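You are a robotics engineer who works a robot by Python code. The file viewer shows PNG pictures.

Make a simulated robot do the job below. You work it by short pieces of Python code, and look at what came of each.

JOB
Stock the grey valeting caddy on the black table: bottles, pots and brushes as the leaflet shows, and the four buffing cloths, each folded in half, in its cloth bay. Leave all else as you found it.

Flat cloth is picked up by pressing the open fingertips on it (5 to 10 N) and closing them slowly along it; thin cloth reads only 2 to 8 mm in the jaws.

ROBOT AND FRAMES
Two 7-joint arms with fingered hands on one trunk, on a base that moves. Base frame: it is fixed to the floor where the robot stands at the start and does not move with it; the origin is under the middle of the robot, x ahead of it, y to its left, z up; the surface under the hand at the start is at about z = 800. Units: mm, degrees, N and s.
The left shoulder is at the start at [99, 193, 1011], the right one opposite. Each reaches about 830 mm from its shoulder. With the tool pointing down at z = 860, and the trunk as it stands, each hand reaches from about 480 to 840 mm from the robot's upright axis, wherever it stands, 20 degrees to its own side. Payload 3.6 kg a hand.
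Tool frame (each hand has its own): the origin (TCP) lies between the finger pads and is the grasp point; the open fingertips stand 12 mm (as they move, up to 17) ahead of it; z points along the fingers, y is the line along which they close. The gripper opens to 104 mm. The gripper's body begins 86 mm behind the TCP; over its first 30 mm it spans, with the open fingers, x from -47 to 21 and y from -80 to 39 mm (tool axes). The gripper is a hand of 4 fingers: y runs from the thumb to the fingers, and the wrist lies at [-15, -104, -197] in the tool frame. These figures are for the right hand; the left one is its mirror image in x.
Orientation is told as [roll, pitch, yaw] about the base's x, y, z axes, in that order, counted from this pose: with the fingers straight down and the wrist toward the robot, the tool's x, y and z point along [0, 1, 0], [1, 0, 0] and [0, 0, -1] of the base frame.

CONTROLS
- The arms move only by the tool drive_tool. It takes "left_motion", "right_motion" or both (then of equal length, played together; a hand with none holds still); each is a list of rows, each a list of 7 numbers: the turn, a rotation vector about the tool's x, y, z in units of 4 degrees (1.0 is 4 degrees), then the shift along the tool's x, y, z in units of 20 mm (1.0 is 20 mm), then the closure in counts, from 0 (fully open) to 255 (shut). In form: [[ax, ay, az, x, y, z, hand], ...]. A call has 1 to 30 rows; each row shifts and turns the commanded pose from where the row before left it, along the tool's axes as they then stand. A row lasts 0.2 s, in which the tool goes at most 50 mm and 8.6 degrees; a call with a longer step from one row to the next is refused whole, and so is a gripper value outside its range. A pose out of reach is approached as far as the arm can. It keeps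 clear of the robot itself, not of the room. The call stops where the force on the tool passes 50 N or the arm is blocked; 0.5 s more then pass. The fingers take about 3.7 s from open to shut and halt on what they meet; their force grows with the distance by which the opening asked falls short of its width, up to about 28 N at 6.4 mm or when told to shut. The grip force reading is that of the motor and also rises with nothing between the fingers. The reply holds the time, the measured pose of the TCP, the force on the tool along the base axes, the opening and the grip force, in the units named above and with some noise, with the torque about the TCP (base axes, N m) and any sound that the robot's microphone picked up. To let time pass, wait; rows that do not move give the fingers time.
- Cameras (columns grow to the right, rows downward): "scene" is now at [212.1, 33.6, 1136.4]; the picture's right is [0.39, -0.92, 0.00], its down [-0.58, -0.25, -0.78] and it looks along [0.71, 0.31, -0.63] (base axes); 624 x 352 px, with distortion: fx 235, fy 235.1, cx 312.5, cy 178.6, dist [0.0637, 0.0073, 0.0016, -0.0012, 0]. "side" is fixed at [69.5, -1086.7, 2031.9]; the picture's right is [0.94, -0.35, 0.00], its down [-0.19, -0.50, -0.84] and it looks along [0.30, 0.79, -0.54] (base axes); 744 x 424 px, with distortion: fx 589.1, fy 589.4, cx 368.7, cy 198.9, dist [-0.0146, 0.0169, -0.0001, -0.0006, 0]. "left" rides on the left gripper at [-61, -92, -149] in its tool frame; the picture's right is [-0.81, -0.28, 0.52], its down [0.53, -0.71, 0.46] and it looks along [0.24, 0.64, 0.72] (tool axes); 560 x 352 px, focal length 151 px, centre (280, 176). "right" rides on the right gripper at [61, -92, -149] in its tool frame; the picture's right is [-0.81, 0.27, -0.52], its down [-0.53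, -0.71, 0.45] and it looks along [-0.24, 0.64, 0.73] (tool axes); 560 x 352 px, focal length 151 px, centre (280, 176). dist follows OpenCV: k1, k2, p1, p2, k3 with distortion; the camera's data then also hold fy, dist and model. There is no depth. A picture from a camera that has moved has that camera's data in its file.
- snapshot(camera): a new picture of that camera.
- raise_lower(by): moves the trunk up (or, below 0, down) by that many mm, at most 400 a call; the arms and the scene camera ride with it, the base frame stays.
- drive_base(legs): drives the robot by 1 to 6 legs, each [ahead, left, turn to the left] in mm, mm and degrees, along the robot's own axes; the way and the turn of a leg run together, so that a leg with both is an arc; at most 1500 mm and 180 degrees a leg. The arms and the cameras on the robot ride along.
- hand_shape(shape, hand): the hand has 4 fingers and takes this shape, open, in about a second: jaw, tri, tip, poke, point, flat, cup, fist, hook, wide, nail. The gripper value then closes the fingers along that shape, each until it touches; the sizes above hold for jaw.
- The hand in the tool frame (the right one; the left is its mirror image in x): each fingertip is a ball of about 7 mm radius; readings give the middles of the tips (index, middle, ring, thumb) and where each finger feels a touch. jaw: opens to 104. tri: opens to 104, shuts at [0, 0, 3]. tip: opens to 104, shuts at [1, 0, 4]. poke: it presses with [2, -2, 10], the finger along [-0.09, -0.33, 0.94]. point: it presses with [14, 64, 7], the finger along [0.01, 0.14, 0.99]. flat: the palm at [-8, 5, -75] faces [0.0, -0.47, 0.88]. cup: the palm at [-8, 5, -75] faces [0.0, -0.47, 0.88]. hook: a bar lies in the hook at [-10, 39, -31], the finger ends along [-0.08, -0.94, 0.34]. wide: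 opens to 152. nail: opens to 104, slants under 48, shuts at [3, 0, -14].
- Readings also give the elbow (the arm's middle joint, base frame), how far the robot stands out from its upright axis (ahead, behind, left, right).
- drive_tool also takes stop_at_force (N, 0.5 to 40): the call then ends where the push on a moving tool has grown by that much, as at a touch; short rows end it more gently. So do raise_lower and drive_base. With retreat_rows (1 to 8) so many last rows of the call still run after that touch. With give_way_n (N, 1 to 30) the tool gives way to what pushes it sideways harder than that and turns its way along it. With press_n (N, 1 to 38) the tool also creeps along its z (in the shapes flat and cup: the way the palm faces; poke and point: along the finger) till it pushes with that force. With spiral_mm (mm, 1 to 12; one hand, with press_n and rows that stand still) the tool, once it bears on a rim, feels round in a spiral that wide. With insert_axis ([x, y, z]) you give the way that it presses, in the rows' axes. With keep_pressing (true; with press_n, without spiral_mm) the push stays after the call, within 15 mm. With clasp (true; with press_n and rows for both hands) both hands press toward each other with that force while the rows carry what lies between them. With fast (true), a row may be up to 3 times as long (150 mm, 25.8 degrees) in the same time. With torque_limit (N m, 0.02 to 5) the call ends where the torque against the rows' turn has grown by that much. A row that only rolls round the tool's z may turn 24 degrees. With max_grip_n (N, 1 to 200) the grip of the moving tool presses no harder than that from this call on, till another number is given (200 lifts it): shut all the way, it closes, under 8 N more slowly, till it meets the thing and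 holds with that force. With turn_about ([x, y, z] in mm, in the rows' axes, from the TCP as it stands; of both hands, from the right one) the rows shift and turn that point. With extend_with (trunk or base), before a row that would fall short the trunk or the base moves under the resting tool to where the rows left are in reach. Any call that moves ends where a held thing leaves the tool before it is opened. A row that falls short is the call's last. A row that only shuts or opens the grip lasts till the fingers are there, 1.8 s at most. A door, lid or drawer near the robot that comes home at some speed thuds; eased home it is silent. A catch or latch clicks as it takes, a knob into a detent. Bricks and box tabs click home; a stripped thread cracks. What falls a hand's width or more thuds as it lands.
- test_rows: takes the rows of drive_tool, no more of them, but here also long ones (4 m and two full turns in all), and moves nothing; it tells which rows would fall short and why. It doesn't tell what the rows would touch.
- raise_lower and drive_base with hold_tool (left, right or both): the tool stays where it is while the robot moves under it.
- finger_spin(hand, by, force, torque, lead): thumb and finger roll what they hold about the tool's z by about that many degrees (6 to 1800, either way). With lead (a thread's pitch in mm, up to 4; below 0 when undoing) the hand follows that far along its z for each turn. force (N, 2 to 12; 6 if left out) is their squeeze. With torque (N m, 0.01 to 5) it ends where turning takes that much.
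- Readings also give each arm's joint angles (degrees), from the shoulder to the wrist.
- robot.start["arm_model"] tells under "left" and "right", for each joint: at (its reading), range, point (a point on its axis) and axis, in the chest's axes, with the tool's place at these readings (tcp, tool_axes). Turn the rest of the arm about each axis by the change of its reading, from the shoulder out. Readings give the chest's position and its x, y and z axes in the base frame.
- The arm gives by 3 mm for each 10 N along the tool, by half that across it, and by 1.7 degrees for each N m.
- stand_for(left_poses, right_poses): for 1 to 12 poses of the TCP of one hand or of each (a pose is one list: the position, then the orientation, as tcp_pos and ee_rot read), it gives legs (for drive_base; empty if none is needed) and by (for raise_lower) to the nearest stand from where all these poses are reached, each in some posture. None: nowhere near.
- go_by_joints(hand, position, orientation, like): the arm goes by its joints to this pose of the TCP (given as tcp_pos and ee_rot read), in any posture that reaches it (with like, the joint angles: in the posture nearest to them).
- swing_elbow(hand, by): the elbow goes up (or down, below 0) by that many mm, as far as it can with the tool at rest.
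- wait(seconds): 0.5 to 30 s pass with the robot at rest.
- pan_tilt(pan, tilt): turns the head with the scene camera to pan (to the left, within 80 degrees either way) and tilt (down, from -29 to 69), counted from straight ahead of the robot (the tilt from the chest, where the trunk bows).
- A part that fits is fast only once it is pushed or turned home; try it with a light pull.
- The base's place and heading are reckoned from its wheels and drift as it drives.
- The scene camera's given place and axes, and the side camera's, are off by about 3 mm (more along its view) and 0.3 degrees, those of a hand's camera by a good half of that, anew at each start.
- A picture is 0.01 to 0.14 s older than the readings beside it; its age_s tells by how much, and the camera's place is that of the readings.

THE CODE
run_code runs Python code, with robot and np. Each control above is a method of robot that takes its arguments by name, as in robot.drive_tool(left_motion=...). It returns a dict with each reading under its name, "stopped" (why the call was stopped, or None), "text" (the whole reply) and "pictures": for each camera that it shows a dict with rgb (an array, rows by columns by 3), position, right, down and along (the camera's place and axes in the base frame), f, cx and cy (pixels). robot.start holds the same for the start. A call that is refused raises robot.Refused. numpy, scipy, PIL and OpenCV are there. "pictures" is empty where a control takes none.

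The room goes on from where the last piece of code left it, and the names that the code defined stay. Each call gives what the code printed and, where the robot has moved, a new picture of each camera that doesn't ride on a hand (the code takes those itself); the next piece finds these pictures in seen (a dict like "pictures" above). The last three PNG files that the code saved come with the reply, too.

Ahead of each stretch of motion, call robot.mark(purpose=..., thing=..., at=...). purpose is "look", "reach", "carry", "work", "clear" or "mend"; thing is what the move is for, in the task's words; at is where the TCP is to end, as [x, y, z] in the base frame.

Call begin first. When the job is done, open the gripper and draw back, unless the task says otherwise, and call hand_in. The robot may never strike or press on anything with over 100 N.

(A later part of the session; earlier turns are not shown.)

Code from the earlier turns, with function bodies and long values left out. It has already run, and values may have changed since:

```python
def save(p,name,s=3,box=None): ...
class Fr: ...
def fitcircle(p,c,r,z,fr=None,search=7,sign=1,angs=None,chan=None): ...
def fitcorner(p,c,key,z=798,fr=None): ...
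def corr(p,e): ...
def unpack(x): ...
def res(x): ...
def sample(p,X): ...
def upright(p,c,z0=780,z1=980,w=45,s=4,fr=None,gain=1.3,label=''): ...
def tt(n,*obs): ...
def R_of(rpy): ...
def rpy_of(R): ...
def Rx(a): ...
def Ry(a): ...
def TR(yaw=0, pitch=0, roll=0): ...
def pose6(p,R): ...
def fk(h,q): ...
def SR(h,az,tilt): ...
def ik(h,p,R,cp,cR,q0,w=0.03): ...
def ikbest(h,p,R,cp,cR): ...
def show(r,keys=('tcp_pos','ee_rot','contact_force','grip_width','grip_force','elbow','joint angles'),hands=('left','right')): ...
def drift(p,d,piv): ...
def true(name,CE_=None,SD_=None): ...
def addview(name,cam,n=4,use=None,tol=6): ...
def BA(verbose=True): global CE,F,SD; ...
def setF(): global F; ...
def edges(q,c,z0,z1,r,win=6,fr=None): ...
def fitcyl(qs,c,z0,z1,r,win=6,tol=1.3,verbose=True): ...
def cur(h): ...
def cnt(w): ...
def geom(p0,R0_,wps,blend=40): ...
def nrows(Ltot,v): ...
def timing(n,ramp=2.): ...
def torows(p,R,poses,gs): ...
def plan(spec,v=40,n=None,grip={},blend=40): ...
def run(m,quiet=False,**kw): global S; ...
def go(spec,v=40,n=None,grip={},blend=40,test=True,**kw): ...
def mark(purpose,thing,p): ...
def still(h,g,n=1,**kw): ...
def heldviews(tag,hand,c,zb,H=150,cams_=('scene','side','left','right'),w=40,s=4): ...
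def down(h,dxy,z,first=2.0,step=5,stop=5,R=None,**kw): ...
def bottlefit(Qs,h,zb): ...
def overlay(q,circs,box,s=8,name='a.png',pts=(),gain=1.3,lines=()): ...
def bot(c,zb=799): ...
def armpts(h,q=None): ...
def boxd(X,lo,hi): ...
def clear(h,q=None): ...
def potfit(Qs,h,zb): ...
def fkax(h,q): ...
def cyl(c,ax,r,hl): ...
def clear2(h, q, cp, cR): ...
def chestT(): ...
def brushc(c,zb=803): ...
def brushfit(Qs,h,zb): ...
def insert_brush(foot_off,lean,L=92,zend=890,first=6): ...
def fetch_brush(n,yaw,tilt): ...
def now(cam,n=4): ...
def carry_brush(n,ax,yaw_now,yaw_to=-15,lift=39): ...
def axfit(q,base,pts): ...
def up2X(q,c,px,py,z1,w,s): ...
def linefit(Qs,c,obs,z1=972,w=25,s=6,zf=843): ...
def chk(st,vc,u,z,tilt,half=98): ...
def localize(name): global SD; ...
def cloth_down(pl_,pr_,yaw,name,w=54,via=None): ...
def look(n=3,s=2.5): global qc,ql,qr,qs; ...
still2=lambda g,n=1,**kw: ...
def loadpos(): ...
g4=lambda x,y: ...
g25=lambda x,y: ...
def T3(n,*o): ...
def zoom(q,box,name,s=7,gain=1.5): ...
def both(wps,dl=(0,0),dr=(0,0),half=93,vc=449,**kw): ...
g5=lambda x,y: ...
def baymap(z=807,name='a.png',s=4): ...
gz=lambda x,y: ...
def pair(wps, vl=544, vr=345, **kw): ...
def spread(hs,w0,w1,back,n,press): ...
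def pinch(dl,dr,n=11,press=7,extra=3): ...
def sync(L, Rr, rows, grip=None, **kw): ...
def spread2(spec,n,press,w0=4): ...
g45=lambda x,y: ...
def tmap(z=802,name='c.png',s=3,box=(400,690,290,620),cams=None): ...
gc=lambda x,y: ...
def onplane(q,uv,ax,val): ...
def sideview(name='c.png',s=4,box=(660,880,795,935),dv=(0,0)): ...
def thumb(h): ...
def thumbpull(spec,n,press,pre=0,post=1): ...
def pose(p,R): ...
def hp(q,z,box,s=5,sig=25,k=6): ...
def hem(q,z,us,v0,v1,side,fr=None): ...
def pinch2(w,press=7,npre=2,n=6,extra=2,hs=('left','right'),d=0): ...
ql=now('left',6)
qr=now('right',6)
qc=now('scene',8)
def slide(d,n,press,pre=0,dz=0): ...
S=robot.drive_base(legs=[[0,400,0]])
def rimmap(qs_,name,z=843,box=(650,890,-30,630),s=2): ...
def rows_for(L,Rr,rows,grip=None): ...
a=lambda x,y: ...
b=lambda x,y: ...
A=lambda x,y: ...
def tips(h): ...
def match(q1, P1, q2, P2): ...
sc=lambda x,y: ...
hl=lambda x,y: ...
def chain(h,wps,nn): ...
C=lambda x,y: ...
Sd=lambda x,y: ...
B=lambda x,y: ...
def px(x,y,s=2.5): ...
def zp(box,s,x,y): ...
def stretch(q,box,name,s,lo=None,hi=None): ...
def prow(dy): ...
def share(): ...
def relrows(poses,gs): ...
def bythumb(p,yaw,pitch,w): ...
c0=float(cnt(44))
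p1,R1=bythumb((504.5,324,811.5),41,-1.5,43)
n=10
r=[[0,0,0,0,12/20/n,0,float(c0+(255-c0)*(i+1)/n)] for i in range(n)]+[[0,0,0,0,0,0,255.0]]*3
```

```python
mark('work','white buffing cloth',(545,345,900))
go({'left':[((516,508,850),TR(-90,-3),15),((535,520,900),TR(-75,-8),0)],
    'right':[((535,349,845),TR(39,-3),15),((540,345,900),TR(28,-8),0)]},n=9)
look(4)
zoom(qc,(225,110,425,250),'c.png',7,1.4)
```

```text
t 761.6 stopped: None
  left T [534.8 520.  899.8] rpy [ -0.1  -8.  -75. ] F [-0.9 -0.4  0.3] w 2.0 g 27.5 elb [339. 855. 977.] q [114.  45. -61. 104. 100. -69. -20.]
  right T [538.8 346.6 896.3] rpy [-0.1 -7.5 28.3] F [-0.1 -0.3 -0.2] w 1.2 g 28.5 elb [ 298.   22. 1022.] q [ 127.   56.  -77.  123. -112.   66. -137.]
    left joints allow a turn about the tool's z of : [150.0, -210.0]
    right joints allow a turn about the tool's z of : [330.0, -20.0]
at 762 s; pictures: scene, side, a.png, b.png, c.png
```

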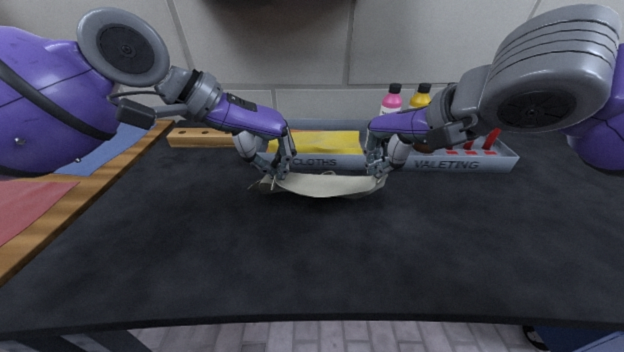

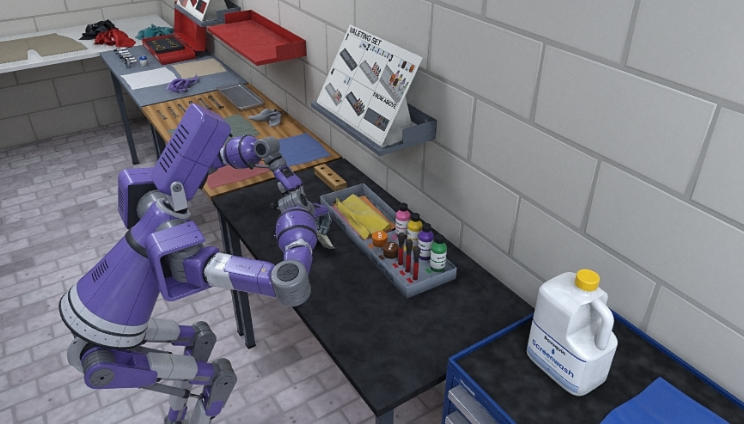

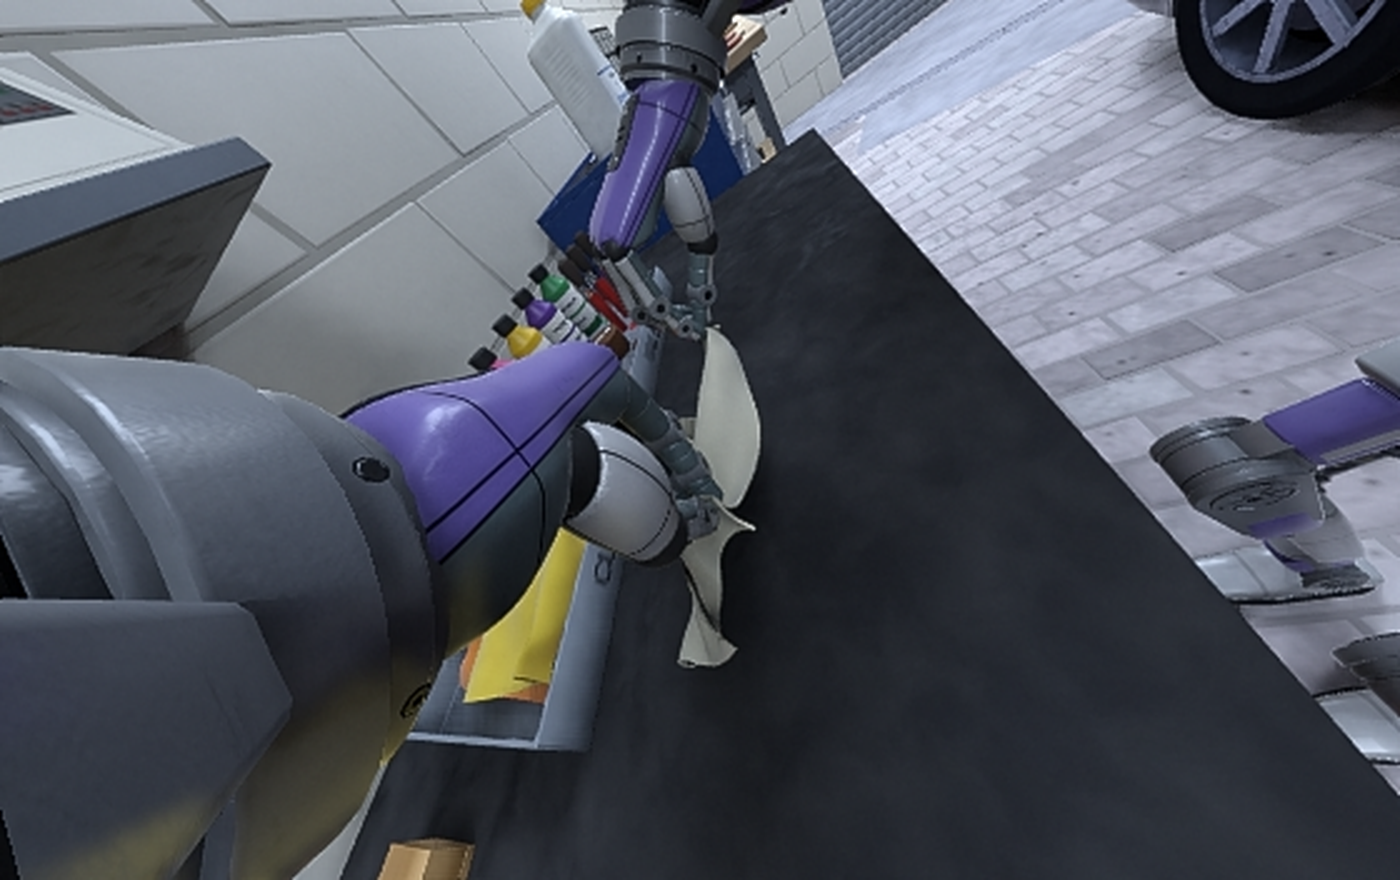

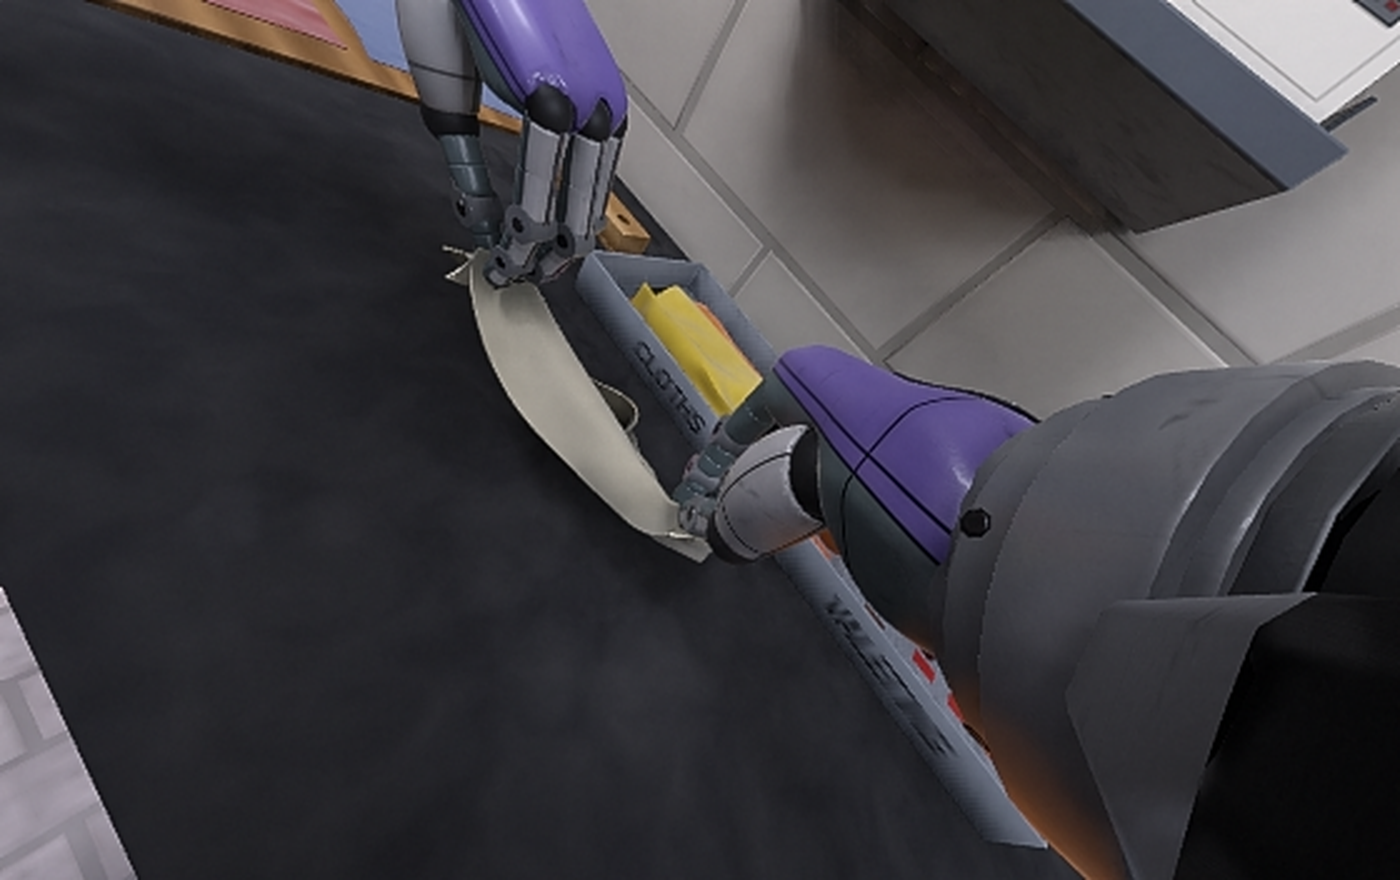

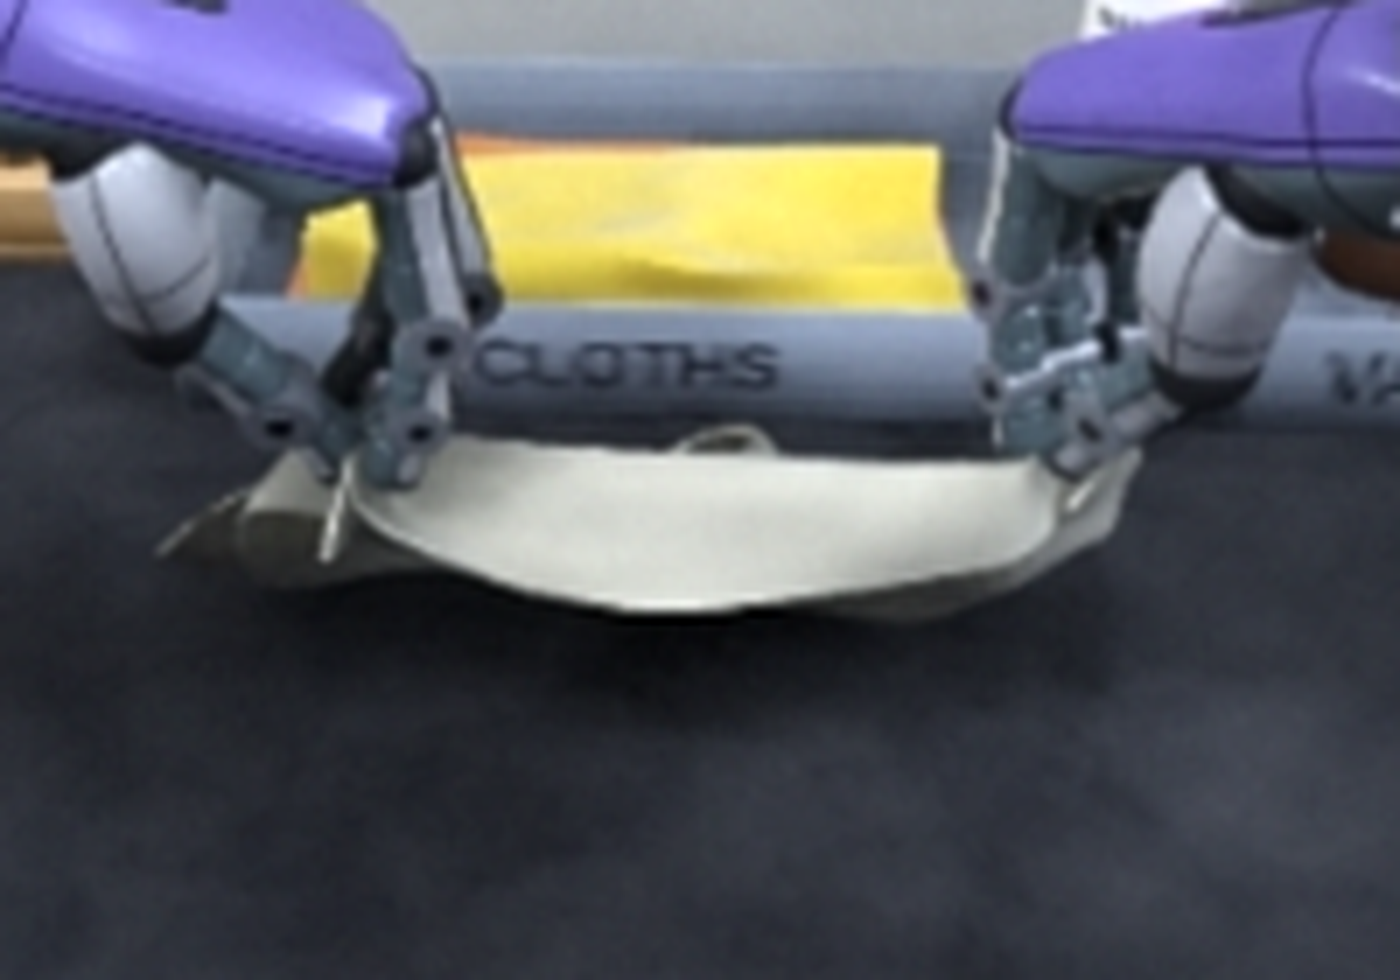

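```python
mark('carry','white buffing cloth',(640,355,1095))
go({'left':[((555,528,1020),TR(-55,-16),40),((585,533,1092),TR(-40,-22),35),((642,535,1098),TR(-32,-25),0)],
    'right':[((555,351,1020),TR(22,-16),40),((585,354,1089),TR(19,-22),35),((640,355,1092),TR(17,-25),0)]},n=18)
robot.wait(seconds=1.0)
look(4)
save(qc,'c.png',5,box=(200,5,430,180))
```

```text
t 765.8 stopped: None
  left T [ 641.7  533.6 1099.1] rpy [ -0.1 -25.  -32.1] F [-1.1 -3.5  0.4] w 1.7 g 28.0 elb [ 354.  831. 1070.] q [136.  40. -62.  94.  75. -67.  25.]
  right T [ 640.   355.4 1093.1] rpy [  0.4 -25.   17. ] F [ 0.2  3.5 -0.3] w 1.2 g 28.1 elb [ 336.   73. 1092.] q [ 143.   43.  -71.  100. -114.   70. -136.]
    left joints allow a turn about the tool's z of : [90.0, -140.0]
    right joints allow a turn about the tool's z of : [140.0, -20.0]
at 767 s; pictures: scene, side, a.png, b.png, c.png
```

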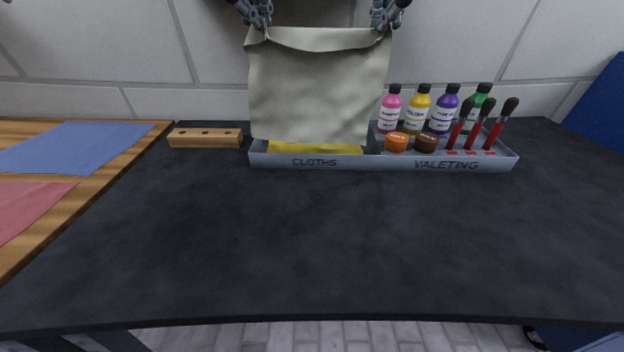

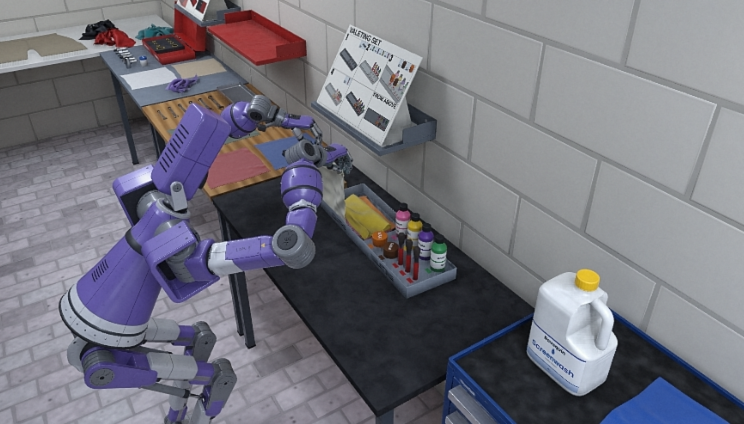

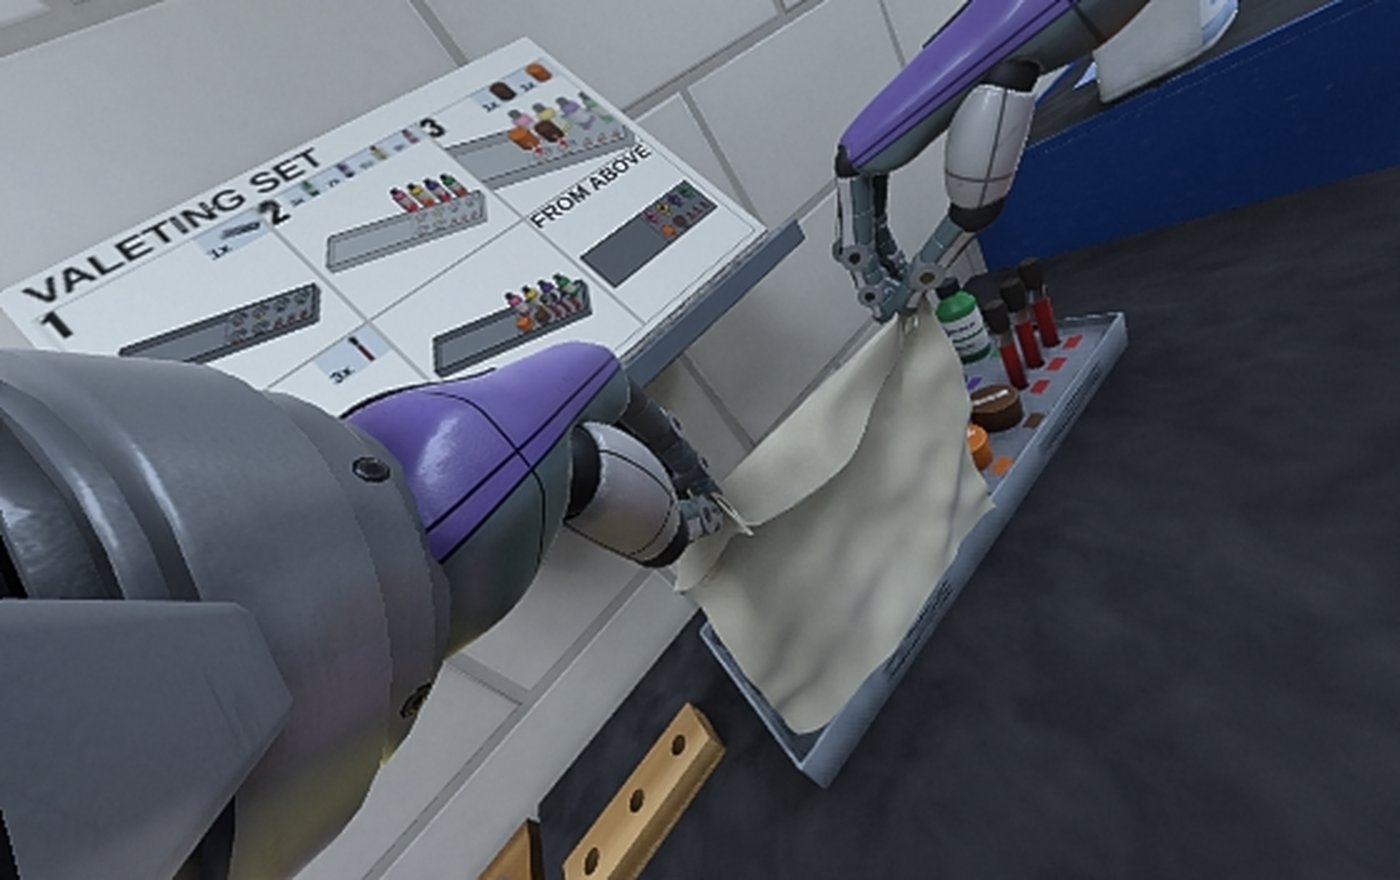

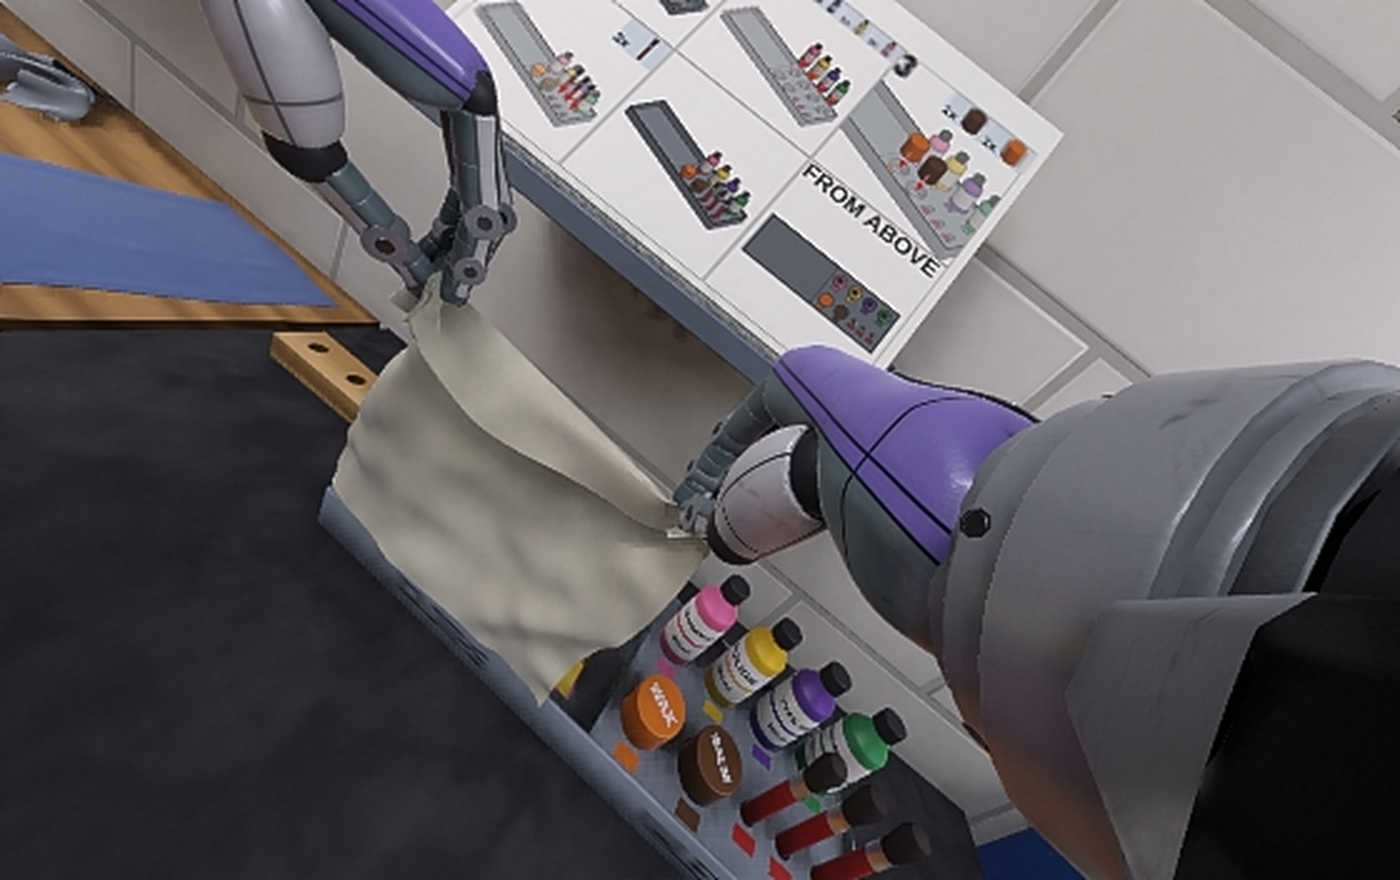

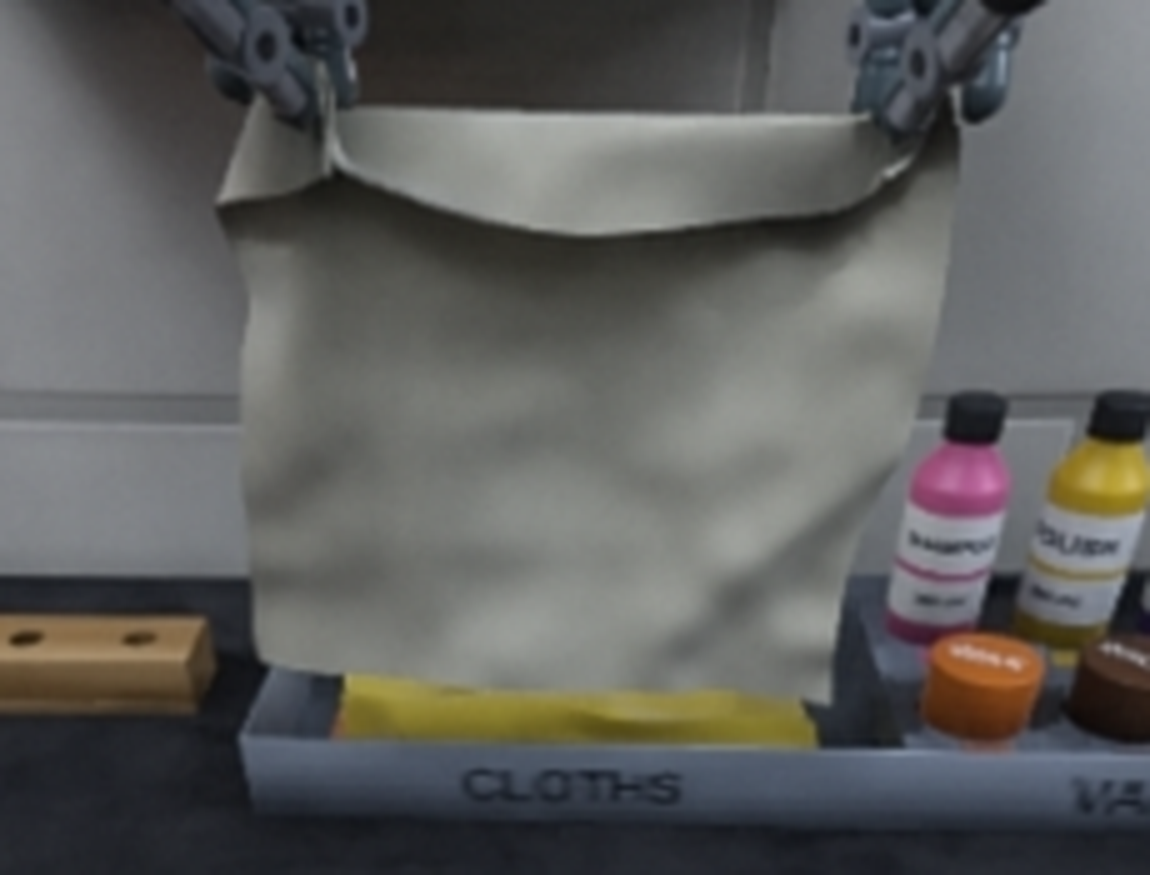

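```python
mark('carry','white buffing cloth',(680,355,1085))
go({'left':[((683,525,1088),TR(-32,-25),0)],
    'right':[((680,355,1085),TR(17,-25),0)]},n=6)
robot.wait(seconds=1.5)
look(4)
save(qc,'c.png',5,box=(200,5,430,180))
```

```text
t 768.6 stopped: None
  left T [ 683.2  525.7 1086.6] rpy [ -0.  -24.9 -32.2] F [-0.8 -0.8  0.6] w 1.4 g 27.9 elb [ 371.  807. 1065.] q [135.  35. -62.  85.  74. -64.  19.]
  right T [ 680.4  353.6 1084.4] rpy [ -0.3 -25.2  17.3] F [-0.1  0.6 -0.3] w 1.2 g 28.5 elb [ 350.   88. 1087.] q [ 141.   39.  -72.   92. -116.   66. -141.]
    left joints allow a turn about the tool's z of : [70.0, -130.0]
    right joints allow a turn about the tool's z of : [120.0, -20.0]
at 771 s; pictures: scene, side, a.png, b.png, c.png
```

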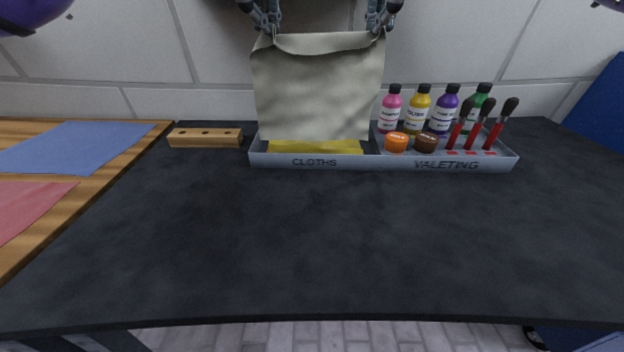

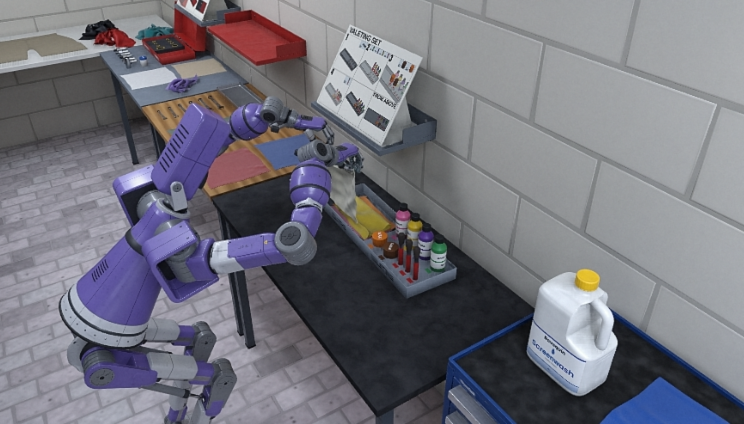

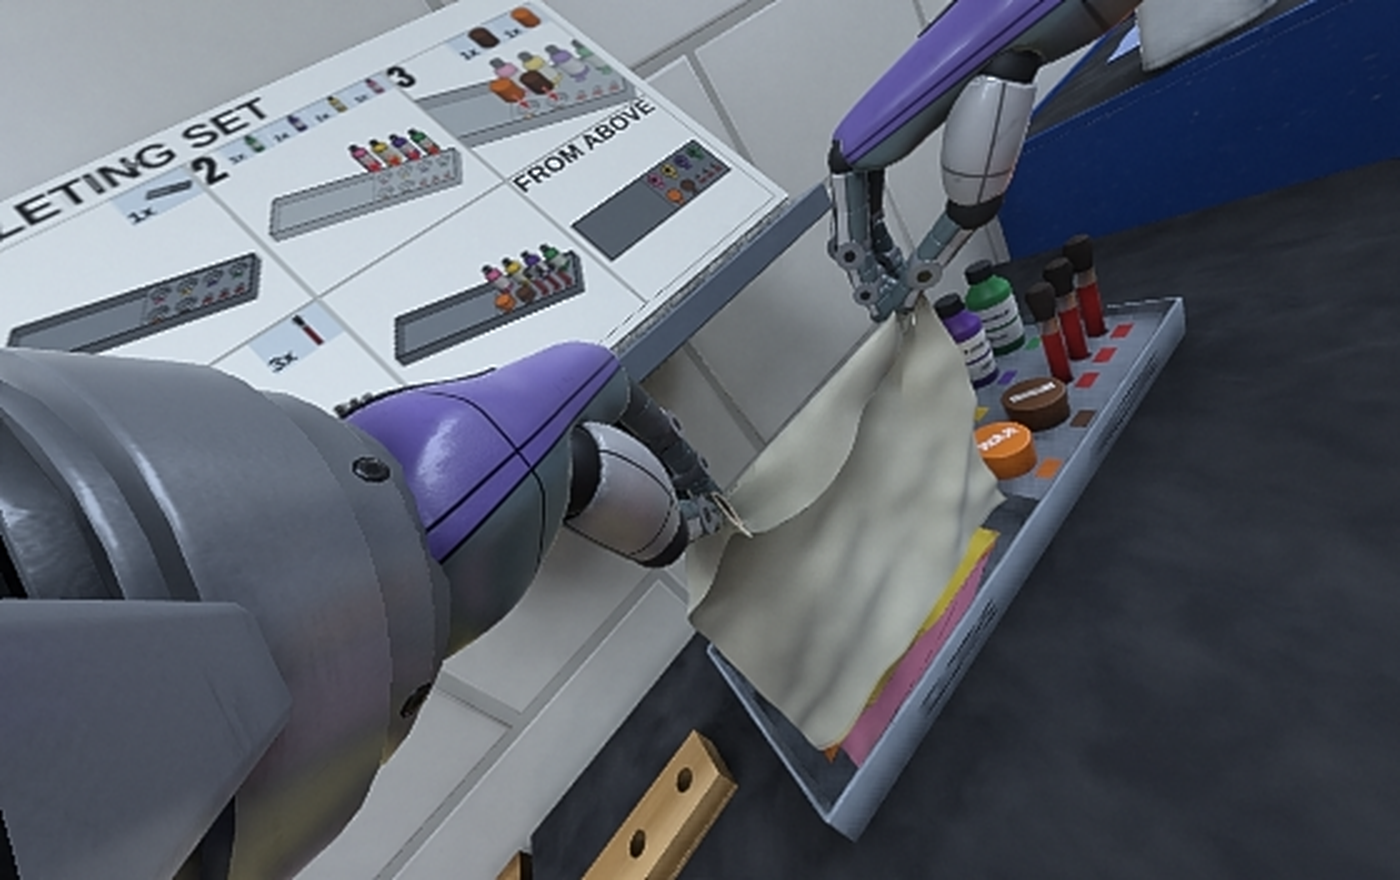

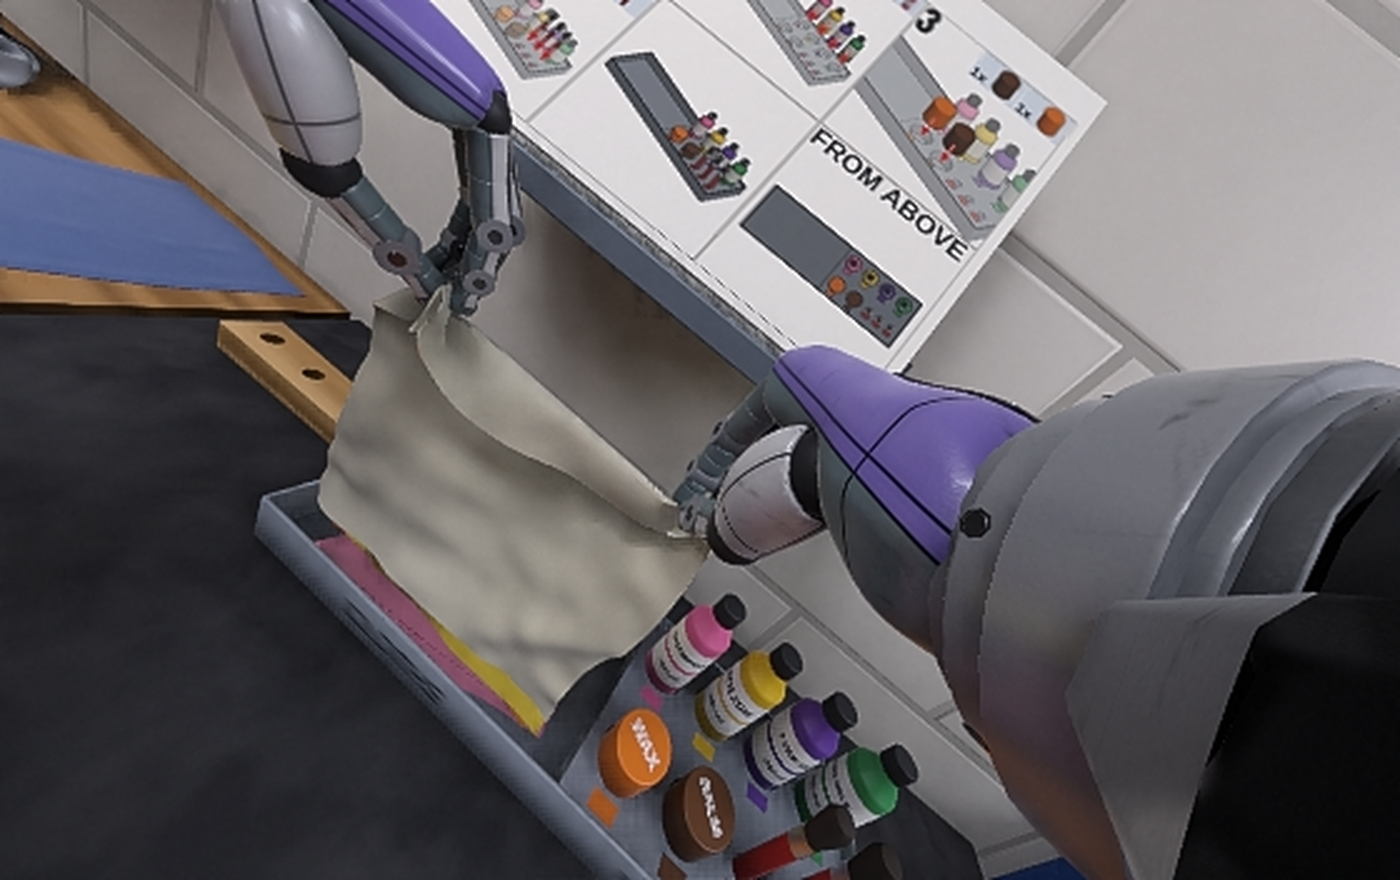

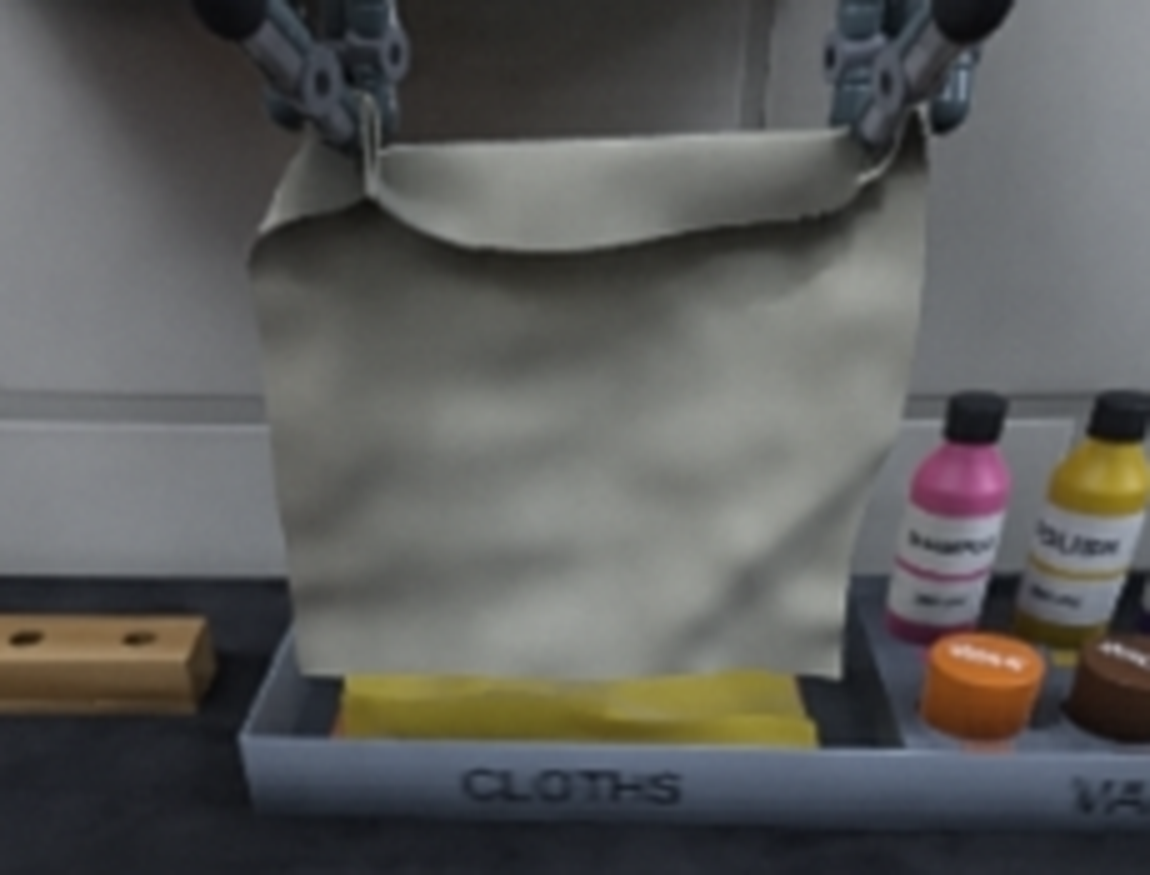

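```python
look(2)
print(cur('left'),cur('right'))
```

```text
(array([ 683.2,  525.7, 1086.6]), array([[ 0.5,  0.8,  0.4],
       [ 0.8, -0.5, -0.2],
       [ 0. ,  0.4, -0.9]])) (array([ 680.4,  353.6, 1084.4]), array([[-0.3,  0.9,  0.4],
       [ 1. ,  0.3,  0.1],
       [-0. ,  0.4, -0.9]]))
at 771 s; pictures: a.png, b.png
```

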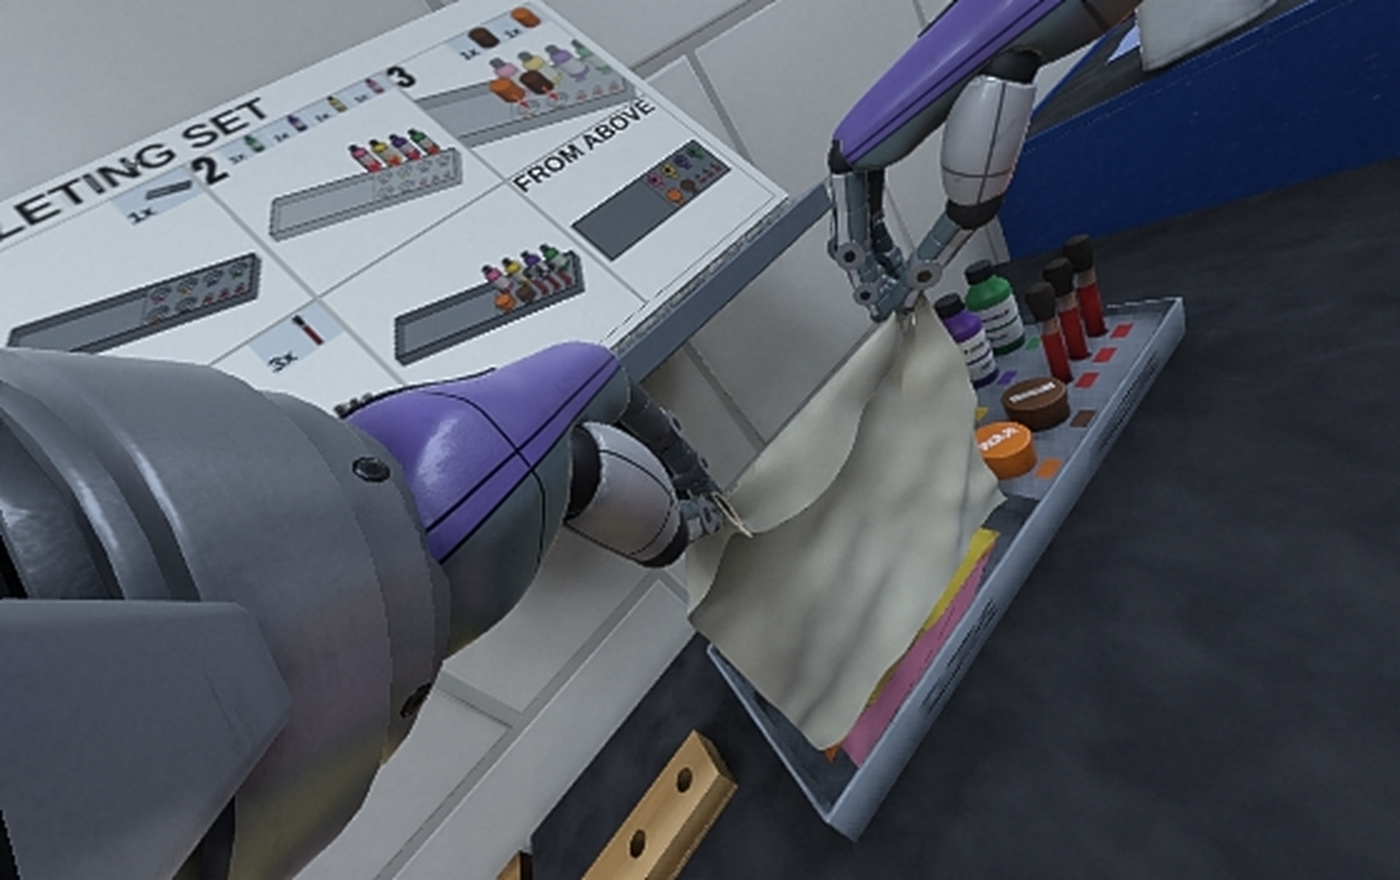

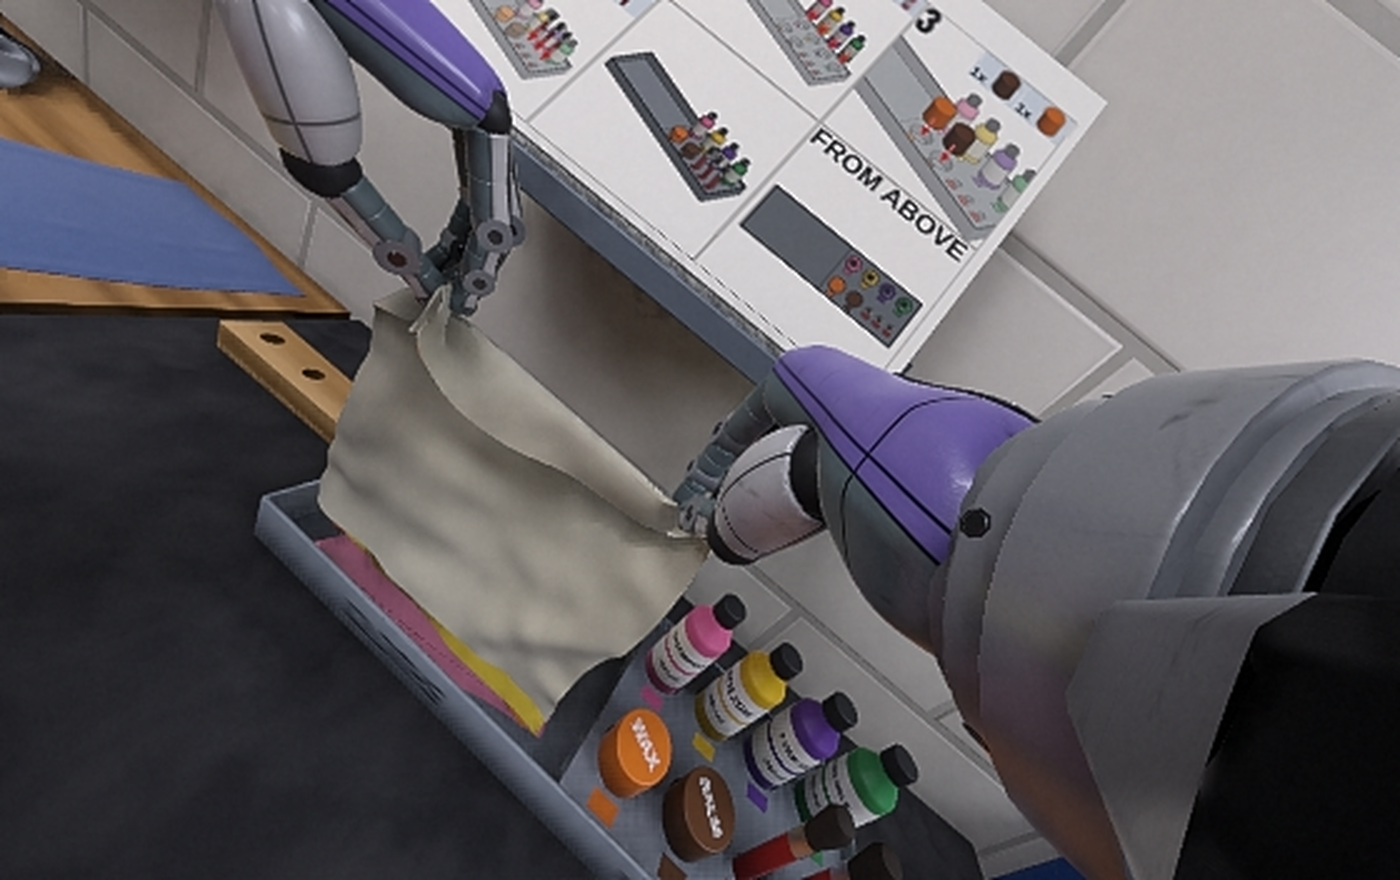

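```python
BL=T3('BL',(ql,px(826,750)),(qr,px(319,503)),(qc,(260,139.5)))
BR=T3('BR',(ql,px(1005,500)),(qr,px(547,725)),(qc,(367.5,141)))
T3('BL2',(ql,px(826,750)),(qr,px(319,503)))
T3('BR2',(ql,px(1005,500)),(qr,px(547,725)))
zoom(qc,(220,20,410,190),'c.png',6,1.2)
zoom(ql,(260,100,420,320),'a.png',5,1.2)
zoom(qr,(110,100,300,310),'b.png',5,1.2)
```

```text
BL [700.8 573.3 865.9] [array([0.6, 0.2]), array([ 0. , -2.4]), array([1.3, 1.1])]
BR [686.3 330.2 871.9] [array([ 0.4, -0. ]), array([-0.2, -1.4]), array([0.7, 0.2])]
BL2 [704.8 574.4 857. ] [array([0.9, 0.9]), array([ 1.1, -0.6])]
BR2 [688.  327.9 867.9] [array([0.5, 0.2]), array([ 0.4, -0.5])]
at 771 s; pictures: c.png, a.png, b.png
```

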